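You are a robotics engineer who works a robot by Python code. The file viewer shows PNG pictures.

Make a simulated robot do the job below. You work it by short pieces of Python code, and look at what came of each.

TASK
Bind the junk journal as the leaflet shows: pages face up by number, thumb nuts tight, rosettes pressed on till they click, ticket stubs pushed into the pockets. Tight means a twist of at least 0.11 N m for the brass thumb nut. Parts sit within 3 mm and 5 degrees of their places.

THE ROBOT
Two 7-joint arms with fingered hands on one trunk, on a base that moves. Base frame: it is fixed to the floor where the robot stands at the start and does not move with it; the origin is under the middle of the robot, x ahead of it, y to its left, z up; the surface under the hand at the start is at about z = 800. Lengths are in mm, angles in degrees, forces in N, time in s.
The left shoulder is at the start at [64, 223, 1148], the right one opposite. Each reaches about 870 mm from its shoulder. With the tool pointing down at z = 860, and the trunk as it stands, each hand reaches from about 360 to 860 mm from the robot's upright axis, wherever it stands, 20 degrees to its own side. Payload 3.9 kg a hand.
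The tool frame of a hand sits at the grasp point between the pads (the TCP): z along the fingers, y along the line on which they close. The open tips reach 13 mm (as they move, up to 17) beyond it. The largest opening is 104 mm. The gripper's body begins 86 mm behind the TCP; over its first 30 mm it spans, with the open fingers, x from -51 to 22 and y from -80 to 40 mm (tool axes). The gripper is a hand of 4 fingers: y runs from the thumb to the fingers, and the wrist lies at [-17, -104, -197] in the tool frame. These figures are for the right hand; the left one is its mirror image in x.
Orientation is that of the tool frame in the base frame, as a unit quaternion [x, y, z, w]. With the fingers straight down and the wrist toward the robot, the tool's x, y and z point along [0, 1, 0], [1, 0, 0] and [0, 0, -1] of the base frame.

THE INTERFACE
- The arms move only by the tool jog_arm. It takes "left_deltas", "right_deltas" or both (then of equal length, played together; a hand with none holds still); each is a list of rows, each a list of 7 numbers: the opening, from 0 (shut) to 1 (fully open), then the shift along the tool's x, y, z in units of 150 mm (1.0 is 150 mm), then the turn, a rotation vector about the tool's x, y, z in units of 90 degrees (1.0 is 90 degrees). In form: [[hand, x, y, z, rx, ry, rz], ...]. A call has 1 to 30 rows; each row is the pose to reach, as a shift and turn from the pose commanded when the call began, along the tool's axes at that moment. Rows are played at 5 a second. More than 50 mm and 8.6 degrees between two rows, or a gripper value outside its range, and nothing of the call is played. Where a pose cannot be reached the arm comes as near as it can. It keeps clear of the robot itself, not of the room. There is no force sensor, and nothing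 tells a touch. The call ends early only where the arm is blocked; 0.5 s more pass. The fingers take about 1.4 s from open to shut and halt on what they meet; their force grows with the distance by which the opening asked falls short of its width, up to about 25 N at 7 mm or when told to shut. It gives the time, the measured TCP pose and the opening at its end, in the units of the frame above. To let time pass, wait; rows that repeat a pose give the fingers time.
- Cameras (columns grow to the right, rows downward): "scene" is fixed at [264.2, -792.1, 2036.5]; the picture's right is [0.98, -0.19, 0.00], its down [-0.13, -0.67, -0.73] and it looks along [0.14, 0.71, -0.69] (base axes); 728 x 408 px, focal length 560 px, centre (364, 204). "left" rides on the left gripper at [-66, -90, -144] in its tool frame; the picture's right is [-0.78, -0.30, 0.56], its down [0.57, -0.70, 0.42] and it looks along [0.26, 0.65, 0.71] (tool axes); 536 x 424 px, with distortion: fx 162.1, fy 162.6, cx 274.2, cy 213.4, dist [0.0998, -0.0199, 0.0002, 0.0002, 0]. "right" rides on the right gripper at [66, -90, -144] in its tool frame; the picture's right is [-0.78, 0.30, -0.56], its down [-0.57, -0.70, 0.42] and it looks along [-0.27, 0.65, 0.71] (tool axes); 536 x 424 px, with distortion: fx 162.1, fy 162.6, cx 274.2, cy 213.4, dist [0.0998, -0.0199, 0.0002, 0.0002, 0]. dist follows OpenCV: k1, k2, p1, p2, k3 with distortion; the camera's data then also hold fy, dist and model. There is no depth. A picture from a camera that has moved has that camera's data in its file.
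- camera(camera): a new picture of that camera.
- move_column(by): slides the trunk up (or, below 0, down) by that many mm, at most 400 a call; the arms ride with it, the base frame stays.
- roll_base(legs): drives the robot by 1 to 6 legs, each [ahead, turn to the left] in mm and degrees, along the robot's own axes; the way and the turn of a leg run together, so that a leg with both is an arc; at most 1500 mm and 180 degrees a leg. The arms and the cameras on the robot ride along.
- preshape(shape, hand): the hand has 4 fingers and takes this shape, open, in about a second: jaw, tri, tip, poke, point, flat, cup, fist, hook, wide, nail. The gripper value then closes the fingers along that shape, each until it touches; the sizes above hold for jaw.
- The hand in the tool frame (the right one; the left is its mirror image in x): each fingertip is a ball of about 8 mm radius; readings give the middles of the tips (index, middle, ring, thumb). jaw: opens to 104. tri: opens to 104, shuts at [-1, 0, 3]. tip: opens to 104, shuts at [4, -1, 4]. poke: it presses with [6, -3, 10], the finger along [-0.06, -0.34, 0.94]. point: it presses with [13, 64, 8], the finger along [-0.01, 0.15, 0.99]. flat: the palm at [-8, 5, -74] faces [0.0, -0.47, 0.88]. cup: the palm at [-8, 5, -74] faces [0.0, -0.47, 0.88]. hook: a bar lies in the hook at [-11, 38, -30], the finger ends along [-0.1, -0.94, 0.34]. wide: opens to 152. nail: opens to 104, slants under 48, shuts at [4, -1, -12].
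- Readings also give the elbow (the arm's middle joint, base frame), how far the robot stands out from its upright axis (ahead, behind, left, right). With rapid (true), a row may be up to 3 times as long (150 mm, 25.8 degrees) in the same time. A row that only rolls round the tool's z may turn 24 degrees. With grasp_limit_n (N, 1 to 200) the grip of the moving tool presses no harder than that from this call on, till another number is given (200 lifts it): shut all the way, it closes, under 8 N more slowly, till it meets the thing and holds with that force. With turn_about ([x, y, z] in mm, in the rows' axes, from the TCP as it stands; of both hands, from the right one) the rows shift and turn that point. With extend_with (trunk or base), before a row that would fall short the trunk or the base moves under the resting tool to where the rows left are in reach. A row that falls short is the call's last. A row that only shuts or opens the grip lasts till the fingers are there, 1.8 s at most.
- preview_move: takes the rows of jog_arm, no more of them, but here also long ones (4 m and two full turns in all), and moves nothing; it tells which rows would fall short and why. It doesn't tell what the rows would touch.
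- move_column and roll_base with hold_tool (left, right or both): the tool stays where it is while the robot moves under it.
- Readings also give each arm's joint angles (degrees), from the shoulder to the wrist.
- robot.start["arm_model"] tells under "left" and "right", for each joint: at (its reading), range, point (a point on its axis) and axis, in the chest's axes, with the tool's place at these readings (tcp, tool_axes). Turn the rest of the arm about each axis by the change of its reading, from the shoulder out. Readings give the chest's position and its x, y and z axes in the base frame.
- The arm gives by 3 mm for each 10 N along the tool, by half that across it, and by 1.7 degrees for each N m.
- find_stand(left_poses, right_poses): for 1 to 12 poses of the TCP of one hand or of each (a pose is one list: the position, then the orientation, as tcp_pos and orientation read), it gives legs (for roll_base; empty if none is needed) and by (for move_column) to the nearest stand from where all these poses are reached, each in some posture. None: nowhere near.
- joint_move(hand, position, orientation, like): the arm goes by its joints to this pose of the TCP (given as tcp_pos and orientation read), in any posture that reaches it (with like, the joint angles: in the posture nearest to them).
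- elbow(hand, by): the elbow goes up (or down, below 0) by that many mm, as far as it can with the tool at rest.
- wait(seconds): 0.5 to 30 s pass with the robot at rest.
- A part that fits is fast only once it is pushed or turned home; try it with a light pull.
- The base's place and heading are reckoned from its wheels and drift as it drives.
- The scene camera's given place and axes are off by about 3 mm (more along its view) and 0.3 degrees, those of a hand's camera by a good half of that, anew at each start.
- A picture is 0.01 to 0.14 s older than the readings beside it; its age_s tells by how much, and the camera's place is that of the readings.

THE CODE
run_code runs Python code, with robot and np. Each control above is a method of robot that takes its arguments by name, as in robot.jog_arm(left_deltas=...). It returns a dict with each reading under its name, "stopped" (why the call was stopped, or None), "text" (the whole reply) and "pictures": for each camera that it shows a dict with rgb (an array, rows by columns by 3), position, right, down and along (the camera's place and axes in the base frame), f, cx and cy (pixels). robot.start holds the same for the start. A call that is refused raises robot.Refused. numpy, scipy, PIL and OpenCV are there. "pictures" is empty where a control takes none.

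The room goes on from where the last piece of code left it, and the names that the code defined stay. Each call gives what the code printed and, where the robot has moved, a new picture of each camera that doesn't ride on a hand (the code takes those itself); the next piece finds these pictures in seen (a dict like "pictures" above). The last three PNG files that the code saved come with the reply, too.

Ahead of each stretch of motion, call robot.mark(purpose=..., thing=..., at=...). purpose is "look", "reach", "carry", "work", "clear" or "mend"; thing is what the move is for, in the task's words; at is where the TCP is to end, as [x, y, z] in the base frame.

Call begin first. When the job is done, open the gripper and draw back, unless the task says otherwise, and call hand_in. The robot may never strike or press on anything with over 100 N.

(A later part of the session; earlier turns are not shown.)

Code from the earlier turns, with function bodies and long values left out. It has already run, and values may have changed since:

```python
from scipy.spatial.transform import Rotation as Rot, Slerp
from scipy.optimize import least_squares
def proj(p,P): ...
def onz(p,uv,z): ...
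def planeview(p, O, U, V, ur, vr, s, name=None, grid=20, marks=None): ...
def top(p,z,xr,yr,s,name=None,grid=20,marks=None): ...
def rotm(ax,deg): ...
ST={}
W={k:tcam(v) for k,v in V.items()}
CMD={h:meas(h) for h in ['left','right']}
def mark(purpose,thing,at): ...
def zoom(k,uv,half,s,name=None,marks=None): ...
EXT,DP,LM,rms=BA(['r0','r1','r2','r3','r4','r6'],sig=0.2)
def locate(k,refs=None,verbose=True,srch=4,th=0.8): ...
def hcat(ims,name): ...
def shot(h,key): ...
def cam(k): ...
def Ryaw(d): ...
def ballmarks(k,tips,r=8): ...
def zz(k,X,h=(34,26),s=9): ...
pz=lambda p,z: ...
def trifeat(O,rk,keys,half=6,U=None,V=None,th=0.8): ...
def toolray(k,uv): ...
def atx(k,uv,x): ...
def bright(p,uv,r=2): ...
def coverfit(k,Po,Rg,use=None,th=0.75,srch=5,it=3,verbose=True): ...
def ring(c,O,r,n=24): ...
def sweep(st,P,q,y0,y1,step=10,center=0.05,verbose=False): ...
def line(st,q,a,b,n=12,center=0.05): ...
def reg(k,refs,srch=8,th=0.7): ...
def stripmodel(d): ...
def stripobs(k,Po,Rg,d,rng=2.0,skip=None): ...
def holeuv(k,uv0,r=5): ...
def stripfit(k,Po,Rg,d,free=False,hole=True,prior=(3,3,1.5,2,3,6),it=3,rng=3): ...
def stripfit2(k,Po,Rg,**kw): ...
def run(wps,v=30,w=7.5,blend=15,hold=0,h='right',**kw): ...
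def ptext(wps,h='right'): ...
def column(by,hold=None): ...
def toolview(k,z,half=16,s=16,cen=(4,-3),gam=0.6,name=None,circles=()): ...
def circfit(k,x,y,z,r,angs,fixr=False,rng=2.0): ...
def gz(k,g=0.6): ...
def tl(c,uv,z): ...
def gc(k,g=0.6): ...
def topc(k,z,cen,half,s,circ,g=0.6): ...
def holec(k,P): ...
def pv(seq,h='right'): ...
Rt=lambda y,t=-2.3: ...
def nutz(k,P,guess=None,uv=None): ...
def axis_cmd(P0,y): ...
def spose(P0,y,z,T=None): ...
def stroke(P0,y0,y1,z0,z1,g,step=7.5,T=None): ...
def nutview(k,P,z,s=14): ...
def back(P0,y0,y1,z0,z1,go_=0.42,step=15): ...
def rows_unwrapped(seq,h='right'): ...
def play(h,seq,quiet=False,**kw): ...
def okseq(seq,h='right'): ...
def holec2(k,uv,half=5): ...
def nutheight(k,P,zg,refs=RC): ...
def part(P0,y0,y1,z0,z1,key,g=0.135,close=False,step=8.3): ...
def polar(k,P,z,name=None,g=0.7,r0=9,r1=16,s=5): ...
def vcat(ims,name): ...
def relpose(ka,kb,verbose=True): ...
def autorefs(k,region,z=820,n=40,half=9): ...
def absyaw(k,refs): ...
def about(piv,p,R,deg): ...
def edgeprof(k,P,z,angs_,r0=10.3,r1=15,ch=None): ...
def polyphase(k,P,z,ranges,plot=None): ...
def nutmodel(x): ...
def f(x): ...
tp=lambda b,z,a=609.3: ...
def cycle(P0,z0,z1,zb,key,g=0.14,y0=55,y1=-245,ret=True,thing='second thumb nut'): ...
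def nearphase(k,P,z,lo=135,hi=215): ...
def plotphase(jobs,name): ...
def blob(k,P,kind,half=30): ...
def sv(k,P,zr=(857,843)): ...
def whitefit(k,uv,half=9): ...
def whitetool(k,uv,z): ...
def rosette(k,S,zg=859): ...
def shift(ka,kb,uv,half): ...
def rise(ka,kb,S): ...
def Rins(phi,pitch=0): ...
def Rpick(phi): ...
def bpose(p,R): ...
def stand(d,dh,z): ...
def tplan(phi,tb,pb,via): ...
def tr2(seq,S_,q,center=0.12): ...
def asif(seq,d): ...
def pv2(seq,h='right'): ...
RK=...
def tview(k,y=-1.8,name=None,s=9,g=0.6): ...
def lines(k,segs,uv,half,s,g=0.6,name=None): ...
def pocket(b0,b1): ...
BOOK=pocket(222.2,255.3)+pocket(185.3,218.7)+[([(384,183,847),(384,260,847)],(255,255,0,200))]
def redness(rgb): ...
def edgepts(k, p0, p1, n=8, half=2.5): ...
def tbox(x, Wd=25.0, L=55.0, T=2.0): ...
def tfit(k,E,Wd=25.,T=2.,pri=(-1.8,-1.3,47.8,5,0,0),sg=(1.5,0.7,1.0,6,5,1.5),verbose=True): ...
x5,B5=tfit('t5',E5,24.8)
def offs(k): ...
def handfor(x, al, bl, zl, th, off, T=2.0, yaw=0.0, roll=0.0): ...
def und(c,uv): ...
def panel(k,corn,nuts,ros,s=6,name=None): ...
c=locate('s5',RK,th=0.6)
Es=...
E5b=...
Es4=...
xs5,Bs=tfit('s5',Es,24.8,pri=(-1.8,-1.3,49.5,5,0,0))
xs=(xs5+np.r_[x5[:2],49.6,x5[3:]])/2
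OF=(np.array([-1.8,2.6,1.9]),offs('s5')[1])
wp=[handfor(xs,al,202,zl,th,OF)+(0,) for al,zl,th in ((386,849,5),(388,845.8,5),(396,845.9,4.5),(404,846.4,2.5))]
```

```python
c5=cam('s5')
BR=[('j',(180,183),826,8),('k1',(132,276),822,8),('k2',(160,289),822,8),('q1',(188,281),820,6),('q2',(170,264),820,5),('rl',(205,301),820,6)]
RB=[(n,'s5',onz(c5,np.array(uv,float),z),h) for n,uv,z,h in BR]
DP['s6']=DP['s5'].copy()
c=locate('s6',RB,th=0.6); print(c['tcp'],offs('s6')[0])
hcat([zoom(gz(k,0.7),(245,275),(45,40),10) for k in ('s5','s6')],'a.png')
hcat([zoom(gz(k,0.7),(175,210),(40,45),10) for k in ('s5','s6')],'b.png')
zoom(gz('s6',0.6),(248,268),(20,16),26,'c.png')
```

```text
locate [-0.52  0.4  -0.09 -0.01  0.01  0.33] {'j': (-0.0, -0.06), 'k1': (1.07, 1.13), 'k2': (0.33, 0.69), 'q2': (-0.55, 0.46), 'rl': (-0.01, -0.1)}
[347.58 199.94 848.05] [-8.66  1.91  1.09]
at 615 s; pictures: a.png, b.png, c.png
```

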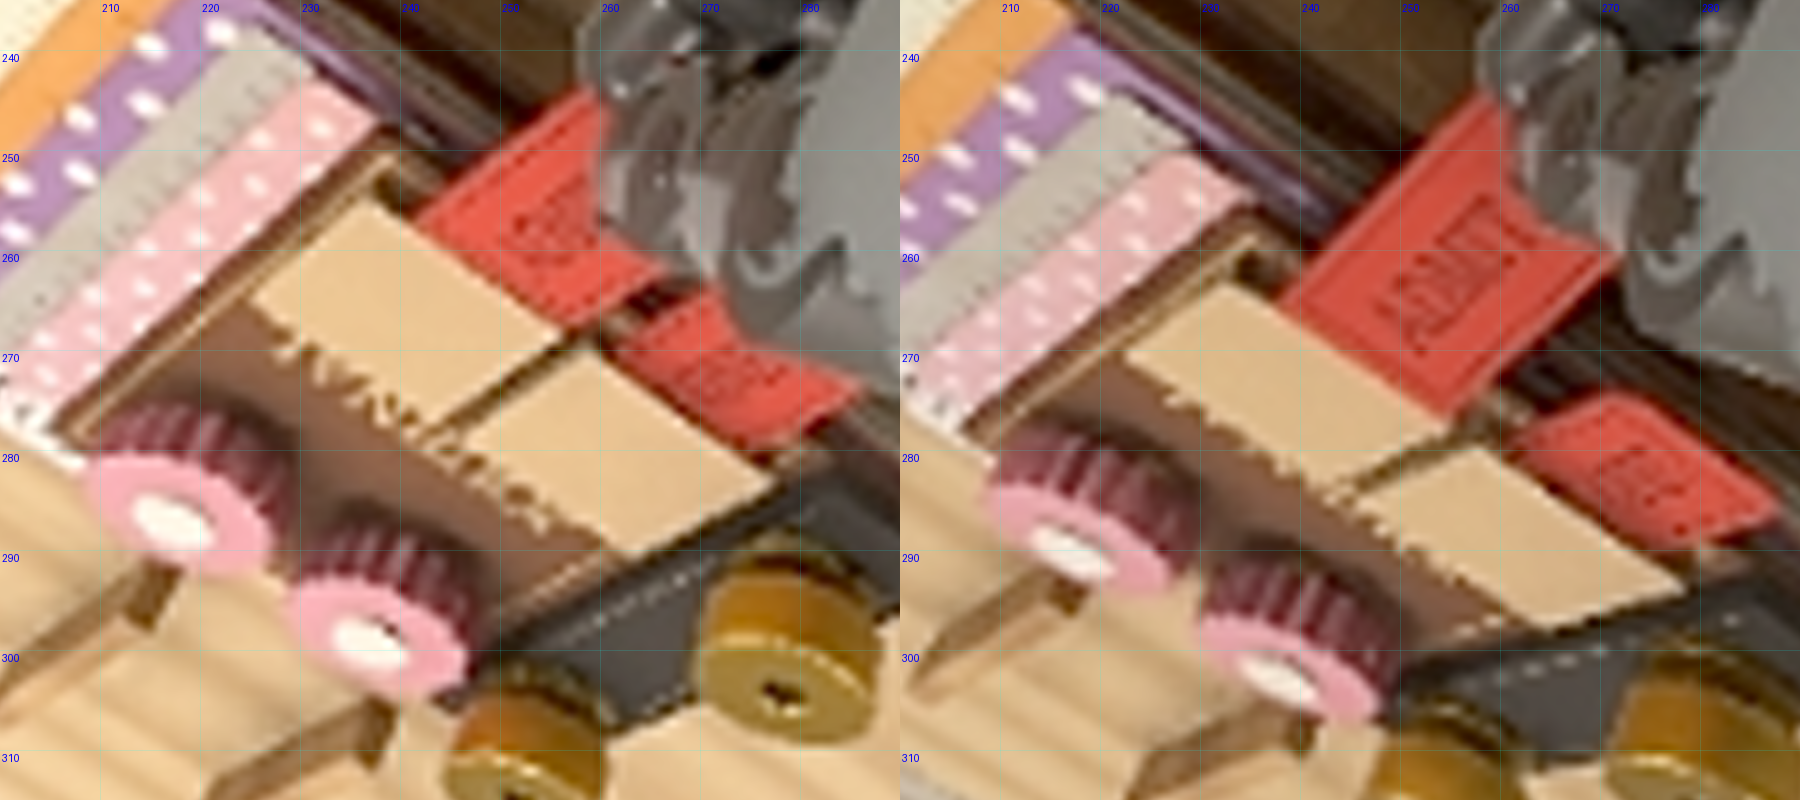

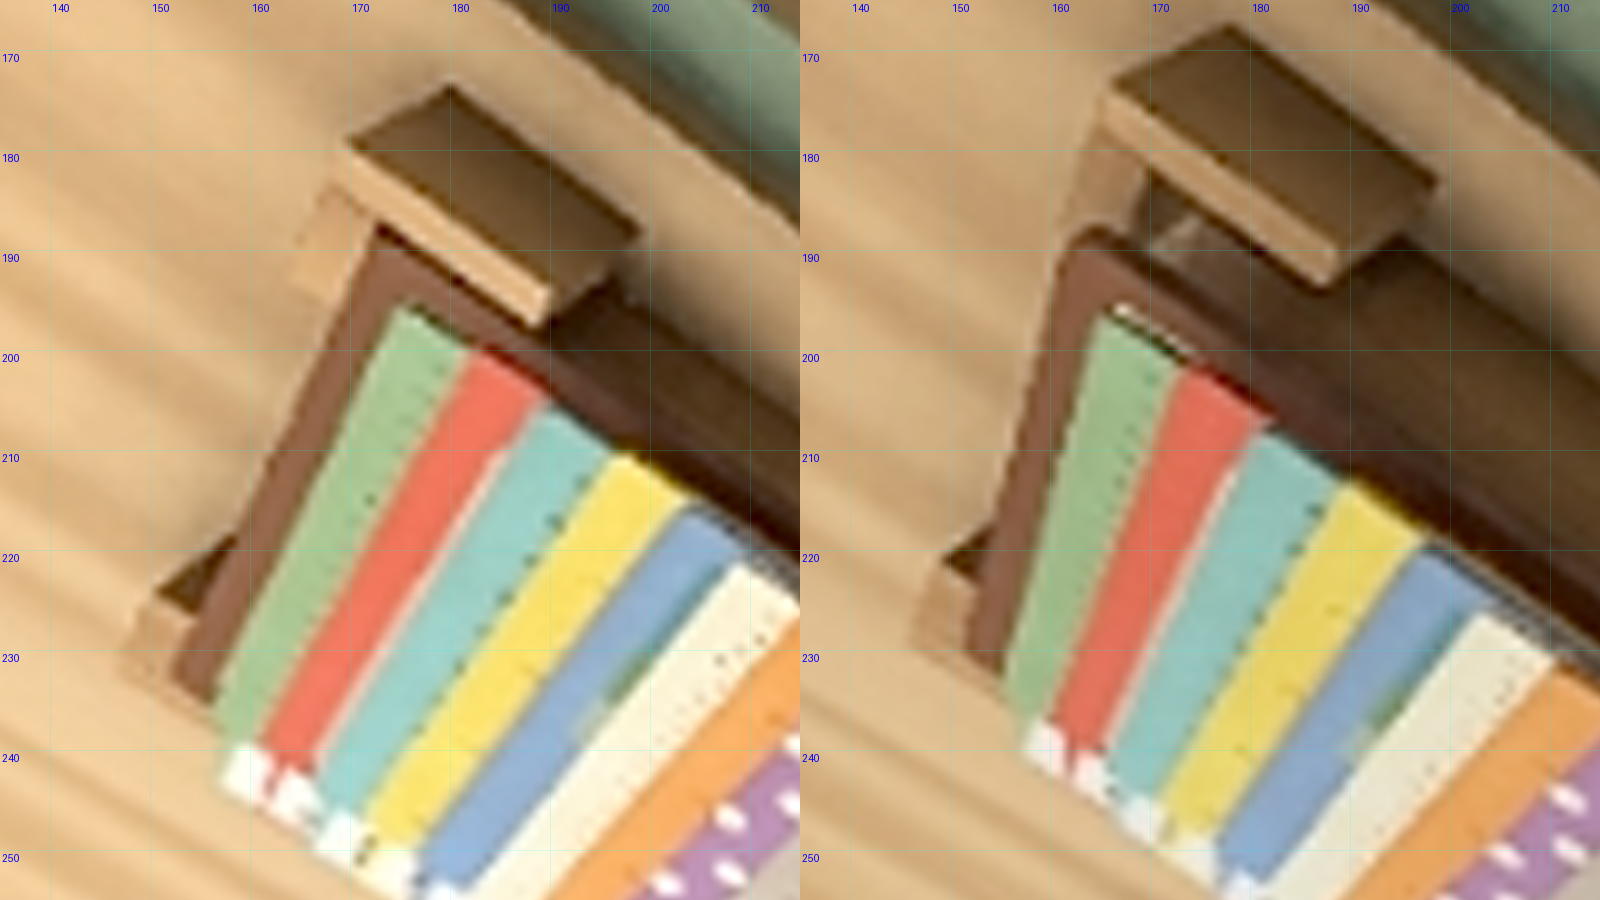

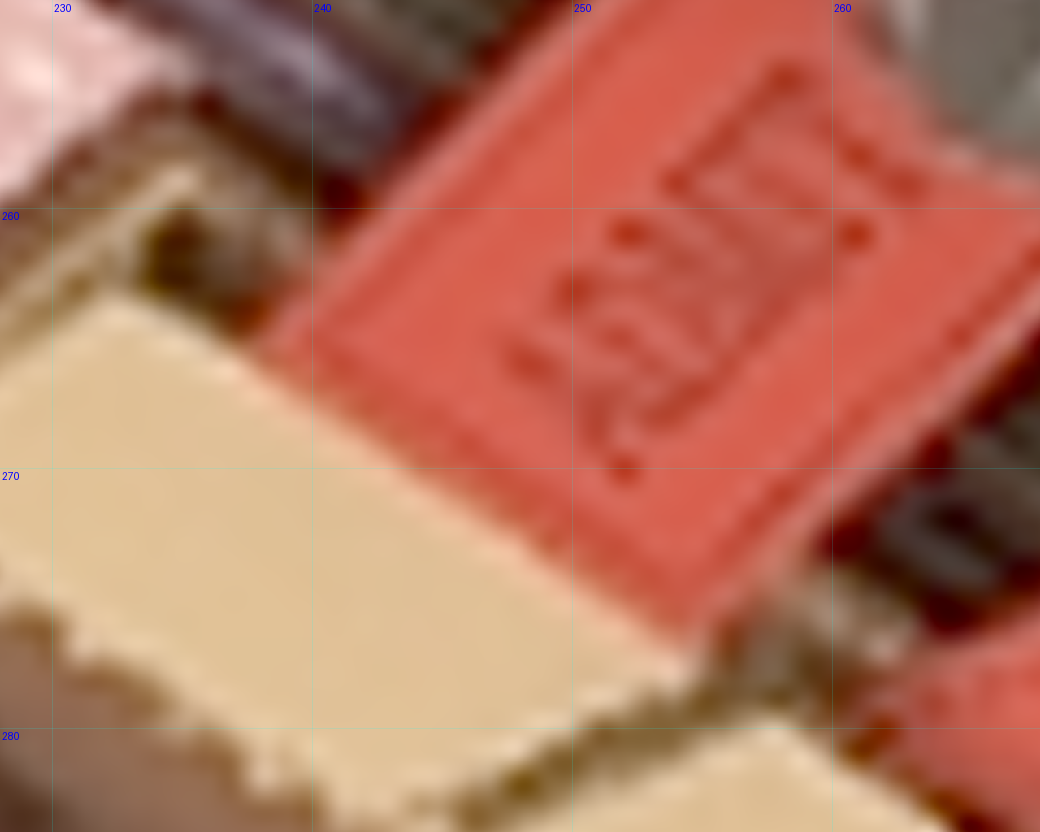

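```python
F=[((217.1,287.3),(217.3,290.1),859.3),((236.9,299.7),(238,302.9),859.3),((236.6,254.9),(232.3,263.0),851.5),((224.2,264.8),(222,270.5),851.5),((256.8,268.9),(255.3,277.8),851.5),((258.6,269.7),(257.7,279.4),851.5),((277.5,283.3),(278.8,294),851.5),((263.3,290.8),(264,298),851.5),((175,195.5),(165,196),827),((151.8,232.3),(151,231.5),825),((237.8,247),(234.8,254.8),845),((222.1,239.2),(218.7,244.3),841)]
c5=cam('s5'); c6=cam('s6')
X=np.array([onz(c5,np.array(a,float),z) for a,b,z in F]); U6=np.array([b for a,b,z in F],float)
print(X.round(1))
PV=np.array([494,200,824.])
def bk(x,P): return PV+x[:3]+(np.asarray(P,float)-PV)@Rot.from_rotvec(np.radians(x[3:])).as_matrix().T
s=least_squares(lambda x:np.r_[((proj(c6,bk(x,X))-U6)/0.4).ravel(),x[:3]/3],np.zeros(6)); xb=s.x
print(xb,np.sqrt(np.mean(s.fun[:-3]**2))*0.4)
print('mouth',bk(xb,[[391,202,851.5],[391,202,847],[384,202,847],[384,76,822],[384,287,822],[494,76,822],[494,287,822]]))
E6s={'Rb':edgepts('s6',(239.5,263),(255.5,246),10),'F':edgepts('s6',(239.5,267),(252,275.5),8,2.0),'Lt':edgepts('s6',(258,274),(270,262.7),8,2.0)}
xj,Bj=tfit('s6',E6s,24.8,pri=(-1.3,-1.0,49.5,20,3,0),sg=(2,2,2,10,6,4))
Rb_=Rot.from_rotvec(np.radians(xb[3:])).as_matrix()
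inb=lambda P:PV+(c6['tcp']+c6['R']@P-PV-xb[:3])@Rb_
for n in ('Rt','Rb','Lt','Lb'): print(n,inb(Bj[n][1]),inb(Bj[n][0]))
print(ST['right_fingertips'])
```

```text
[[470.5 201.8 859.3]
 [470.5 239.3 859.3]
 [390.8 185.2 851.5]
 [424.4 184.5 851.5]
 [390.6 218.6 851.5]
 [389.8 221.1 851.5]
 [390.  254.8 851.5]
 [423.7 254.9 851.5]
 [394.9  80.8 827. ]
 [499.2  73.8 825. ]
 [385.1 180.2 845. ]
 [395.5 159.1 841. ]]
[ 1.11  0.18 -0.14 -0.14  5.05  1.03] 0.4174106175617703
mouth [[394.91 200.44 860.32]
 [394.51 200.43 855.84]
 [387.54 200.3  856.46]
 [387.61  74.24 831.77]
 [383.81 285.2  831.41]
 [497.17  76.2  822.08]
 [493.37 287.16 821.72]]
s6 x [-0.38 -1.9  48.18 22.55  5.34 -3.5 ] rms 0.0937253598665908
  lead bottom corners [395.78 190.14 857.84] [394.43 214.89 858.76]  rear [342.17 187.67 845.8 ] [340.82 212.42 846.72]
Rt [391.29 191.6  850.98] [338.92 190.12 834.26]
Rb [391.9  191.7  849.07] [339.52 190.21 832.35]
Lt [390.31 216.37 851.85] [337.93 214.88 835.13]
Lb [390.91 216.46 849.95] [338.54 214.97 833.23]
[[6.9, 3.2, 3.6], [-11.3, 3.0, 2.8], [-30.0, -4.5, -64.4], [0.0, -2.6, 0.9]]
at 615 s; pictures: none, as the robot has not moved
```

```python
p,R=CMD['right']; print(p)
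mark('mend','ticket stub (ease back, let the book down)',p+[-12,0,0])
seq=[]
for d,th in ((1.2,0.4),(2.6,1.2),(4,2.2),(5.4,3.3),(6.6,4.4),(7.5,5.2)):
    seq.append((p+[-d,0,0],rotm([0,1,0],th)@R,0))
assert okseq(seq); play('right',seq)
print(ST['right_fingertips'])
shot('right','s7'); DP['s7']=DP['s5'].copy()
lines('s7',BOOK,(250,258),(44,34),12,0.6,'a.png')
hcat([zoom(gz(k,0.7),(220,240),(110,80),4) for k in ('s6','s7')],'b.png')
```

```text
[356.24 198.03 846.96]
right tcp [344.17 199.38 847.4 ] meas-cmd [-4.57  1.35  0.44] rot [0.   0.21 0.11] gap 0.0 q [ 113.   31. -104.  116. -110.   78.  125.] chest z 1068.1 t 616.0
[[6.9, 3.2, 3.6], [-11.3, 3.0, 2.8], [-30.0, -4.5, -64.4], [0.0, -2.6, 0.9]]
at 616 s; pictures: scene, a.png, b.png
```

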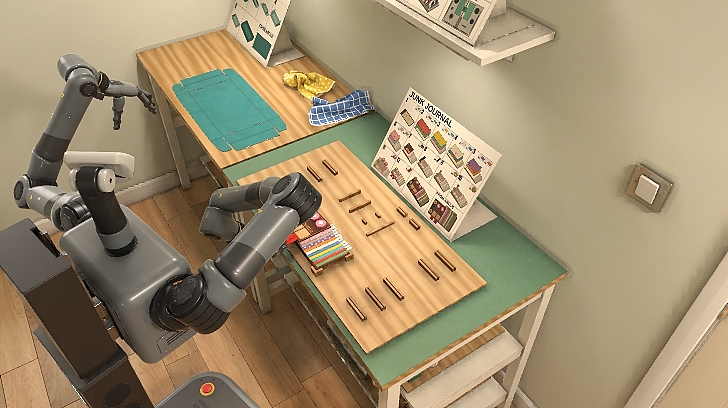

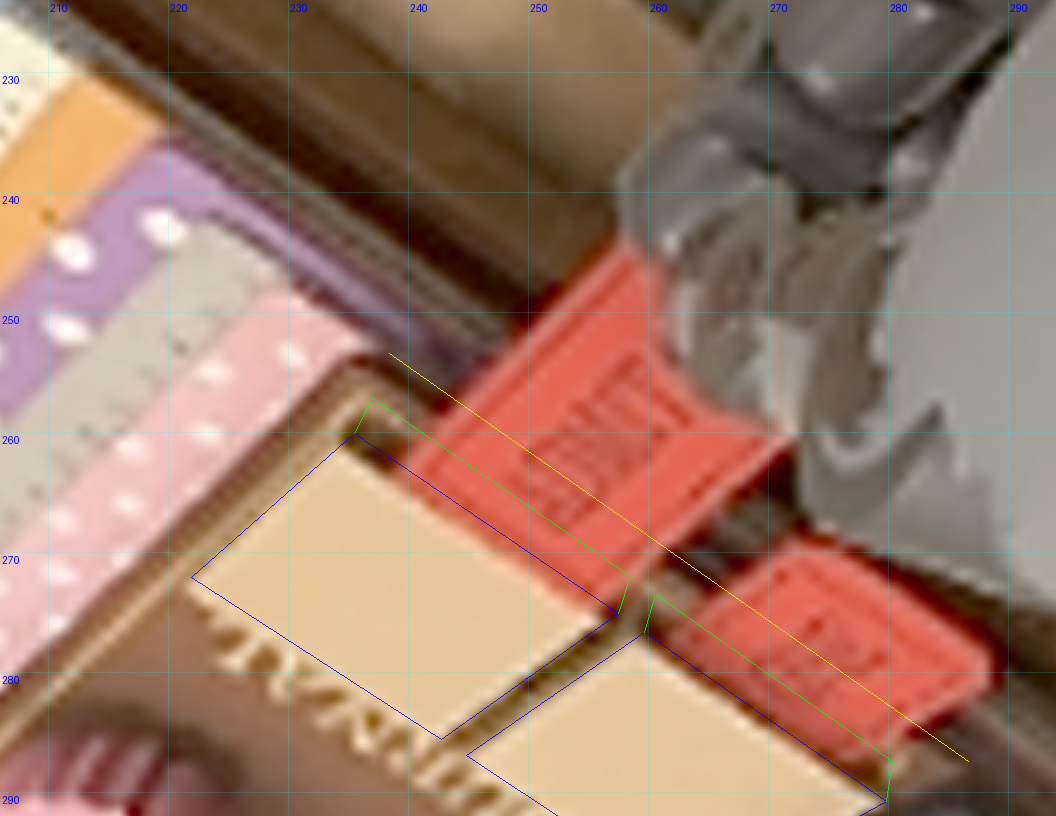

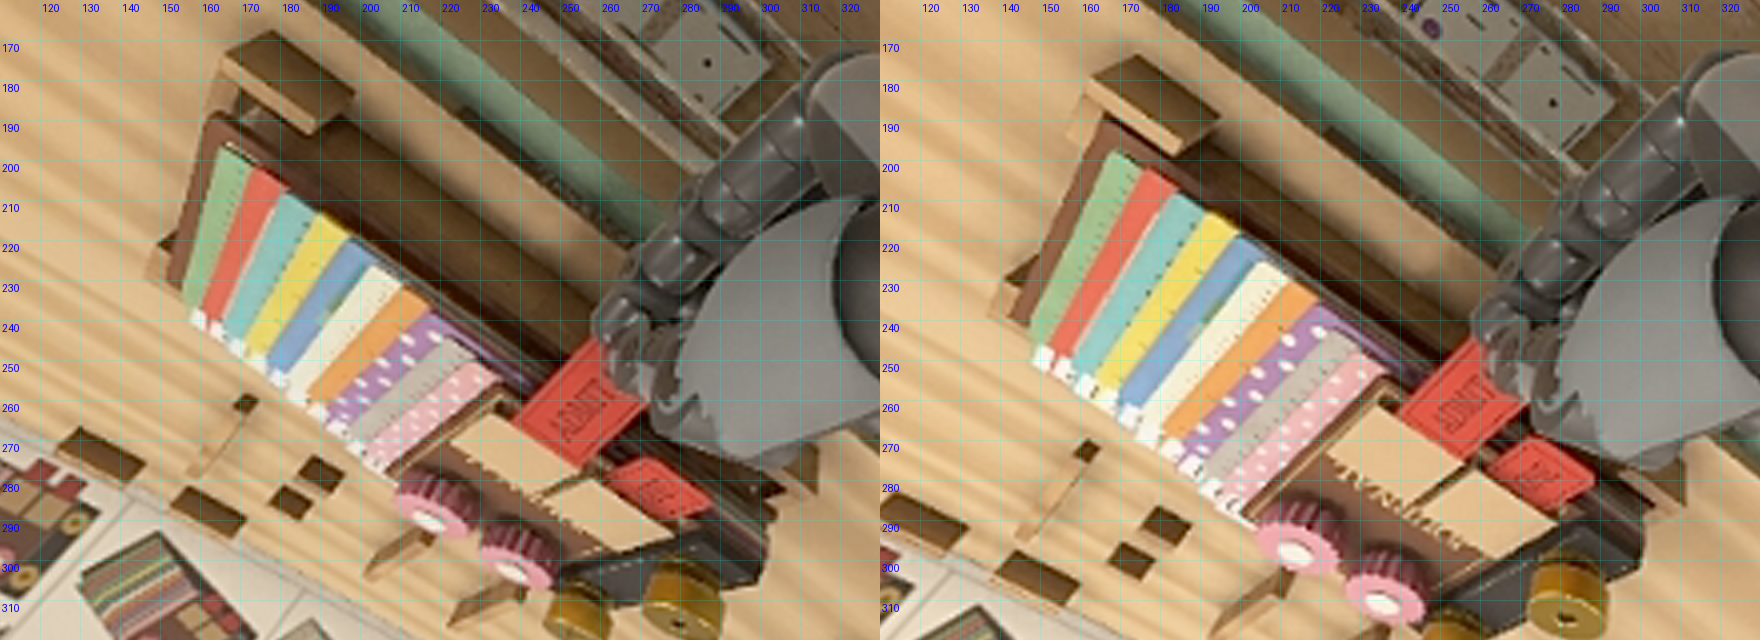

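```python
p,R=CMD['right']
seq=[]
for d,th in ((1.2,0.5),(2.5,1.0),(4,1.3),(5.5,1.5),(6.5,1.5)):
    seq.append((p+[-d,0,0],rotm([0,1,0],th)@R,0))
assert okseq(seq); play('right',seq)
print(ST['right_fingertips'])
shot('right','s8'); DP['s8']=DP['s5'].copy()
c=locate('s8',RK,th=0.6); print(c['tcp'],offs('s8')[0])
lines('s8',BOOK,(250,258),(44,34),12,0.6,'a.png')
hcat([zoom(gz(k,0.7),(220,240),(110,80),4) for k in ('s5','s8')],'b.png')
zoom(gz('s8',0.6),(252,260),(24,20),22,'c.png')
```

```text
right tcp [339.97 199.15 847.3 ] meas-cmd [-2.27  1.12  0.34] rot [0.21 0.15 0.03] gap 0.0 q [ 113.   31. -103.  117. -109.   78.  124.] chest z 1069.3 t 617.3
[[6.9, 3.2, 3.6], [-11.3, 3.0, 2.8], [-30.0, -4.5, -64.4], [0.0, -2.6, 0.9]]
locate [-0.27  1.36  0.43  0.03 -0.01  0.06] {'r1': (-0.59, -0.13), 'r2': (-0.12, 0.1), 'pk': (0.49, 0.74), 'pkc': (2.67, 1.37), 'U': (0.14, -0.05)}
[339.93 201.05 847.32] [-2.31  3.02  0.35]
at 617 s; pictures: scene, a.png, b.png, c.png
```

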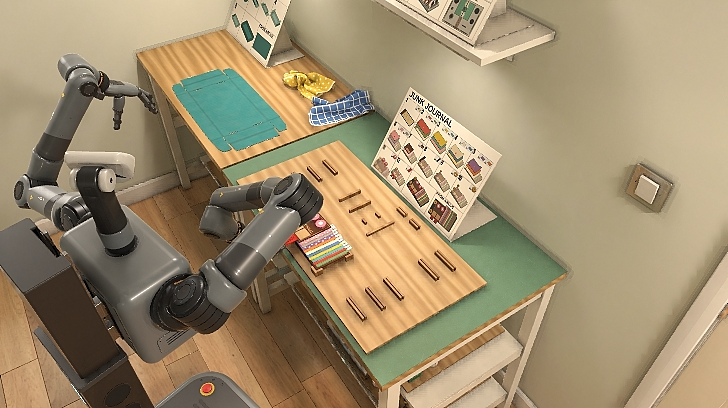

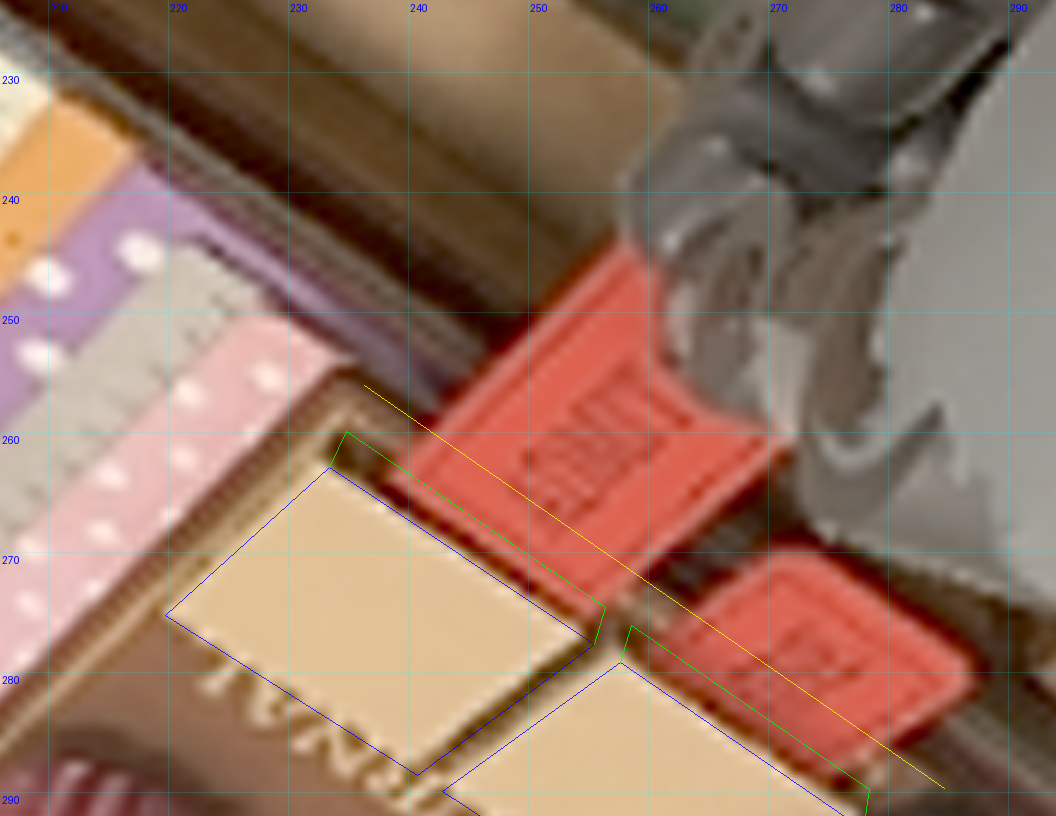

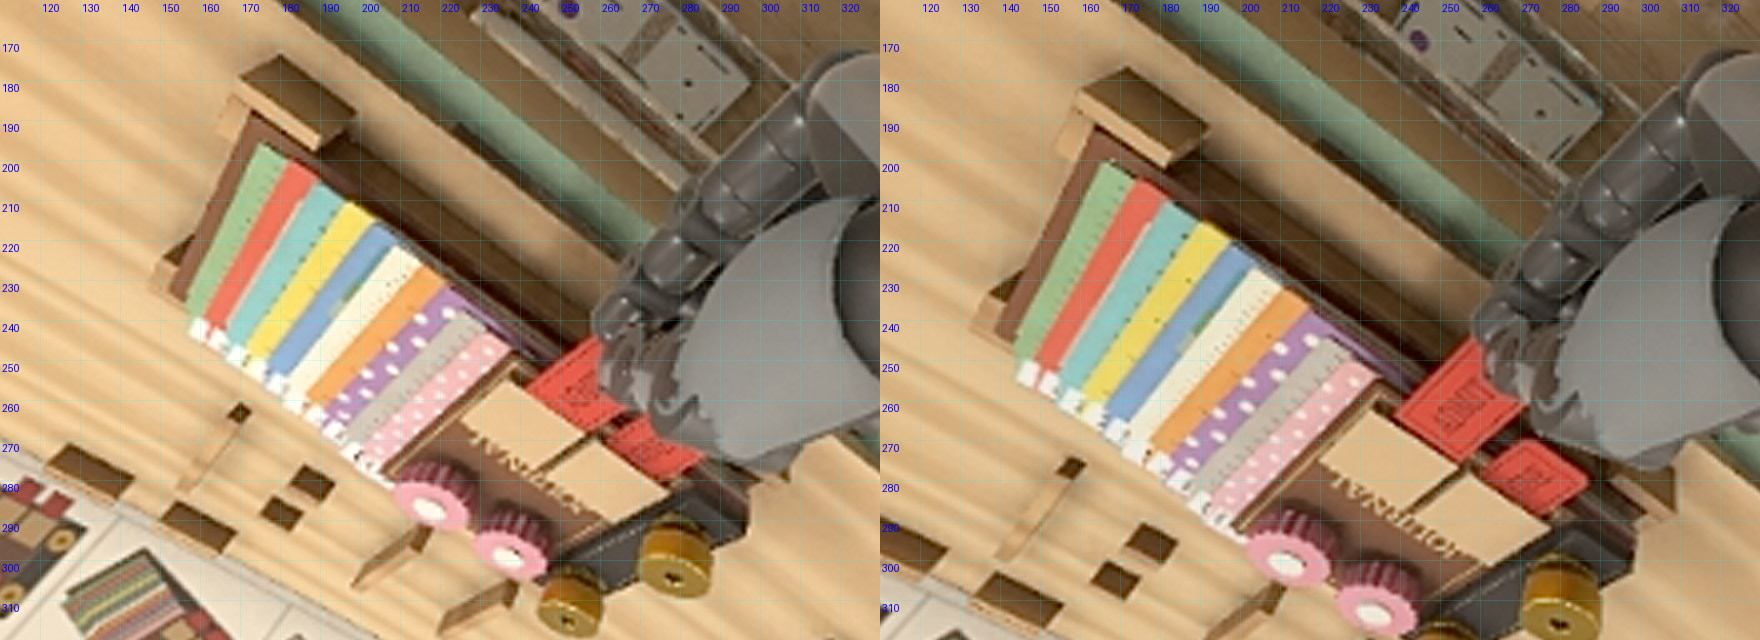

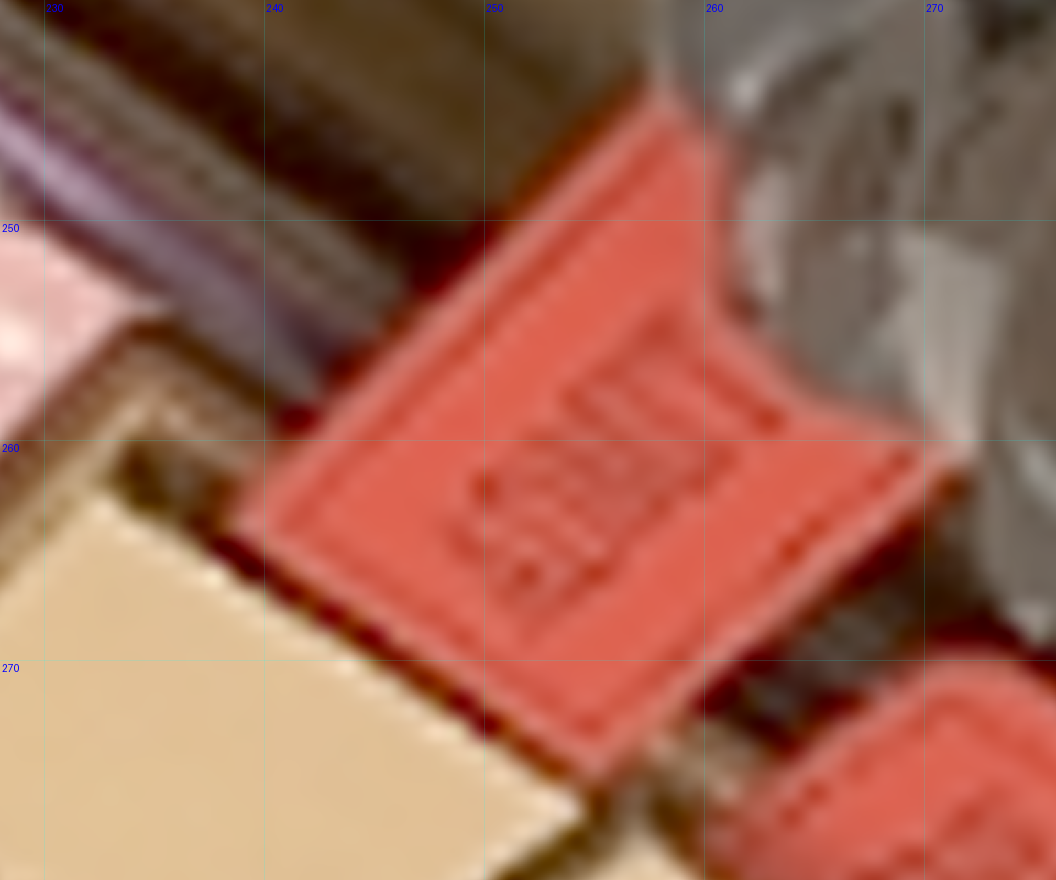

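```python
def pedges(k,edges,half=2.2):
    c=cam(k); out=[]
    for (A,B,n) in edges:
        u=proj(c,np.array([A,B],float)); U=edgepts(k,u[0],u[1],n,half); out.append(U)
    return out
Z=851.5
def PE(pk,which):
    b0,b1={1:(221.9,255.1),2:(185.1,218.4)}[pk]
    D={'f':((390.7,b0+3,Z),(390.7,b1-3,Z),8),'k':((424.5,b0+3,Z),(424.5,b1-3,Z),8),'r':((395,b0,Z),(420,b0,Z),6),'l':((395,b1,Z),(420,b1,Z),6)}
    return {str(pk)+w:D[w] for w in which}
def pmeas(k,E):
    c=cam(k); res={}
    for (n,e),U in zip(E.items(),pedges(k,E.values())):
        P=np.array([onz(c,u,Z) for u in U]); j=0 if n[1] in 'fk' else 1
        res[n]=(round(float(np.median(P[:,j])),2),round(float(P[-2:,j].mean()-P[:2,j].mean()),1))
    return res
for k in ('t6','t7','t9','t11','s5','s8'):
    print(k,pmeas(k,{**PE(1,'fkrl'),**PE(2,'fkrl')}))
E8={'Rb':edgepts('s8',(241,260.3),(255.5,246),10),'F':edgepts('s8',(240.5,265.3),(252.5,274),8,1.6),'Lt':edgepts('s8',(260,271.5),(270,263),8,2.0)}
x8,B8=tfit('s8',E8,24.8,pri=(-1.3,-1.0,48.5,20,3,0),sg=(2,2,1,10,6,4))
E7={'Rb':edgepts('s7',(241,260.3),(255.5,246),10),'F':edgepts('s7',(240.5,265.5),(252.5,274.3),8,2),'Lt':edgepts('s7',(260,271.5),(270,263),8,2.0)}
x7,B7=tfit('s7',E7,24.8,pri=(-1.3,-1.0,48.5,20,3,0),sg=(2,2,1,10,6,4))
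def mouth(k,a=391,s=14):
    return planeview(gc(k,0.55),[a,0,0],[0,1,0],[0,0,1],(260,180),(856,840),s,None,2)
vcat([mouth(k) for k in ('t6','t7','t9','t11','s8')],'a.png')
hcat([top(gc(k,0.6),849,(355,430),(178,262),9,None,5) for k in ('t6','s8')],'b.png')
```

```text
t6 {'1f': (389.75, -0.0), '1k': (423.54, 0.7), '1r': (221.61, 0.0), '1l': (255.4, -0.0), '2f': (388.98, 0.3), '2k': (423.19, -1.0), '2r': (184.21, -0.4), '2l': (218.04, -0.3)}
t7 {'1f': (389.65, 0.4), '1k': (423.07, 1.5), '1r': (221.75, -0.2), '1l': (255.47, -0.1), '2f': (388.79, 0.2), '2k': (423.29, -0.8), '2r': (184.59, -0.9), '2l': (218.21, -0.4)}
t9 {'1f': (389.33, 0.2), '1k': (423.47, 1.0), '1r': (222.59, -0.6), '1l': (256.07, -0.2), '2f': (388.45, 0.4), '2k': (423.16, 0.8), '2r': (184.81, -0.6), '2l': (218.83, -0.5)}
t11 {'1f': (390.38, -0.2), '1k': (423.89, 0.2), '1r': (221.73, 0.4), '1l': (254.93, 0.8), '2f': (390.01, 0.0), '2k': (424.52, -1.0), '2r': (184.2, -0.1), '2l': (217.87, 0.0)}
s5 {'1f': (390.25, -0.3), '1k': (423.9, -0.2), '1r': (221.46, 0.4), '1l': (255.07, -0.0), '2f': (390.31, 0.2), '2k': (424.21, -1.2), '2r': (184.8, 0.1), '2l': (217.49, 0.1)}
s8 {'1f': (390.05, -0.8), '1k': (424.44, -1.3), '1r': (220.71, 0.4), '1l': (253.98, 0.2), '2f': (390.79, -0.2), '2k': (424.83, -0.7), '2r': (184.26, 0.6), '2l': (216.6, 0.4)}
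s8 x [-1.08 -0.51 48.54 21.88 10.48 -4.27] rms 0.18421247341905833
  lead bottom corners [388.72 190.67 848.23] [388.05 215.22 851.63]  rear [333.94 189.85 843.37] [333.28 214.41 846.78]
s7 x [-0.15 -2.29 47.99 18.3   5.82 -4.02] rms 0.14530025047094206
  lead bottom corners [392.88 191.23 850.01] [391.63 215.96 851.38]  rear [338.02 188.63 847.03] [336.77 213.36 848.4 ]
at 617 s; pictures: a.png, b.png
```

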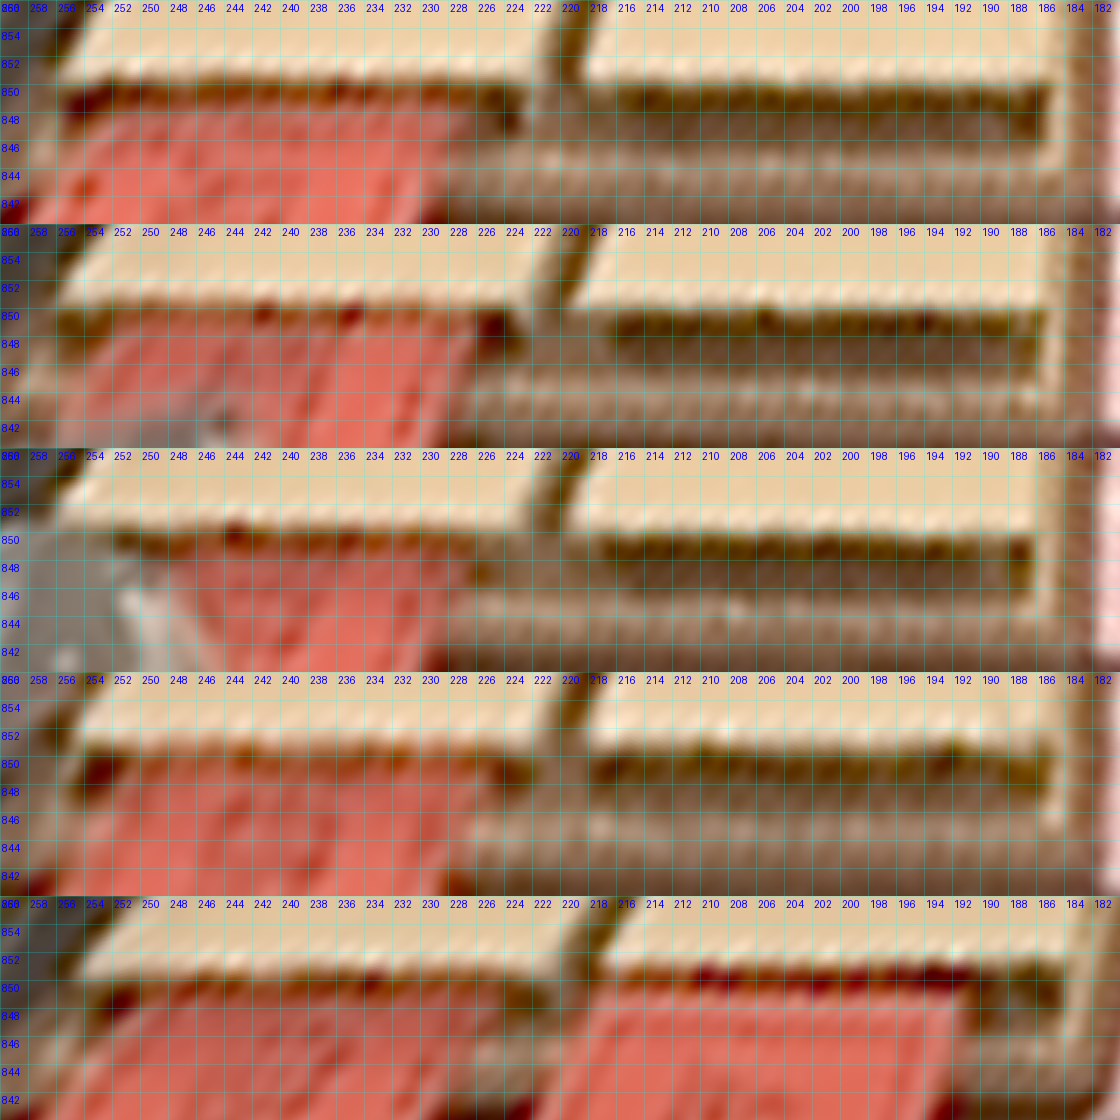

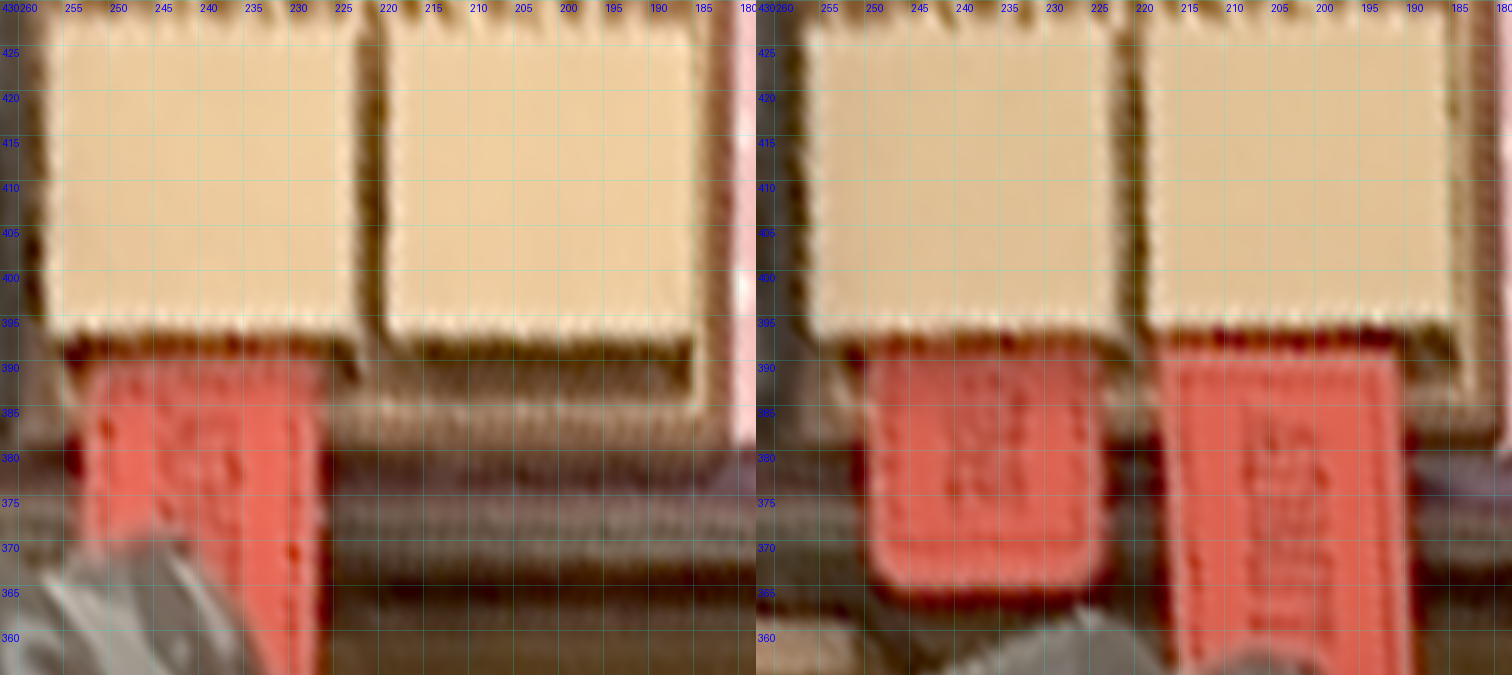

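```python
for i in range(4): shot('right','s8_%d'%i)
W['s8m']=dict(W['s8']); W['s8m']['rgb']=np.mean([W[k]['rgb'].astype(float) for k in ['s8']+['s8_%d'%i for i in range(4)]],0); DP['s8m']=DP['s8'].copy()
def lum(k,lo=50,hi=140):
    c=dict(cam(k)); Y=c['rgb']@np.array([.299,.587,.114]); c['rgb']=np.repeat(np.clip((Y-lo)/(hi-lo)*255,0,255)[...,None],3,2); return c
print(W['s8m']['rgb'][262,250],W['s8m']['rgb'][280,272],np.abs(W['s8_0']['rgb'].astype(float)-W['s8_1']['rgb']).mean())
top(lum('s8m',50,130),849,(340,400),(180,258),14,'a.png',5)
zoom(lum('s8m',50,130),(262,266),(28,26),20,'b.png',np.vstack(list(E8.values())))
```

```text
[159.6  24.4   9.8] [166.4  46.2  34. ] 6.429449157514315
at 617 s; pictures: a.png, b.png
```

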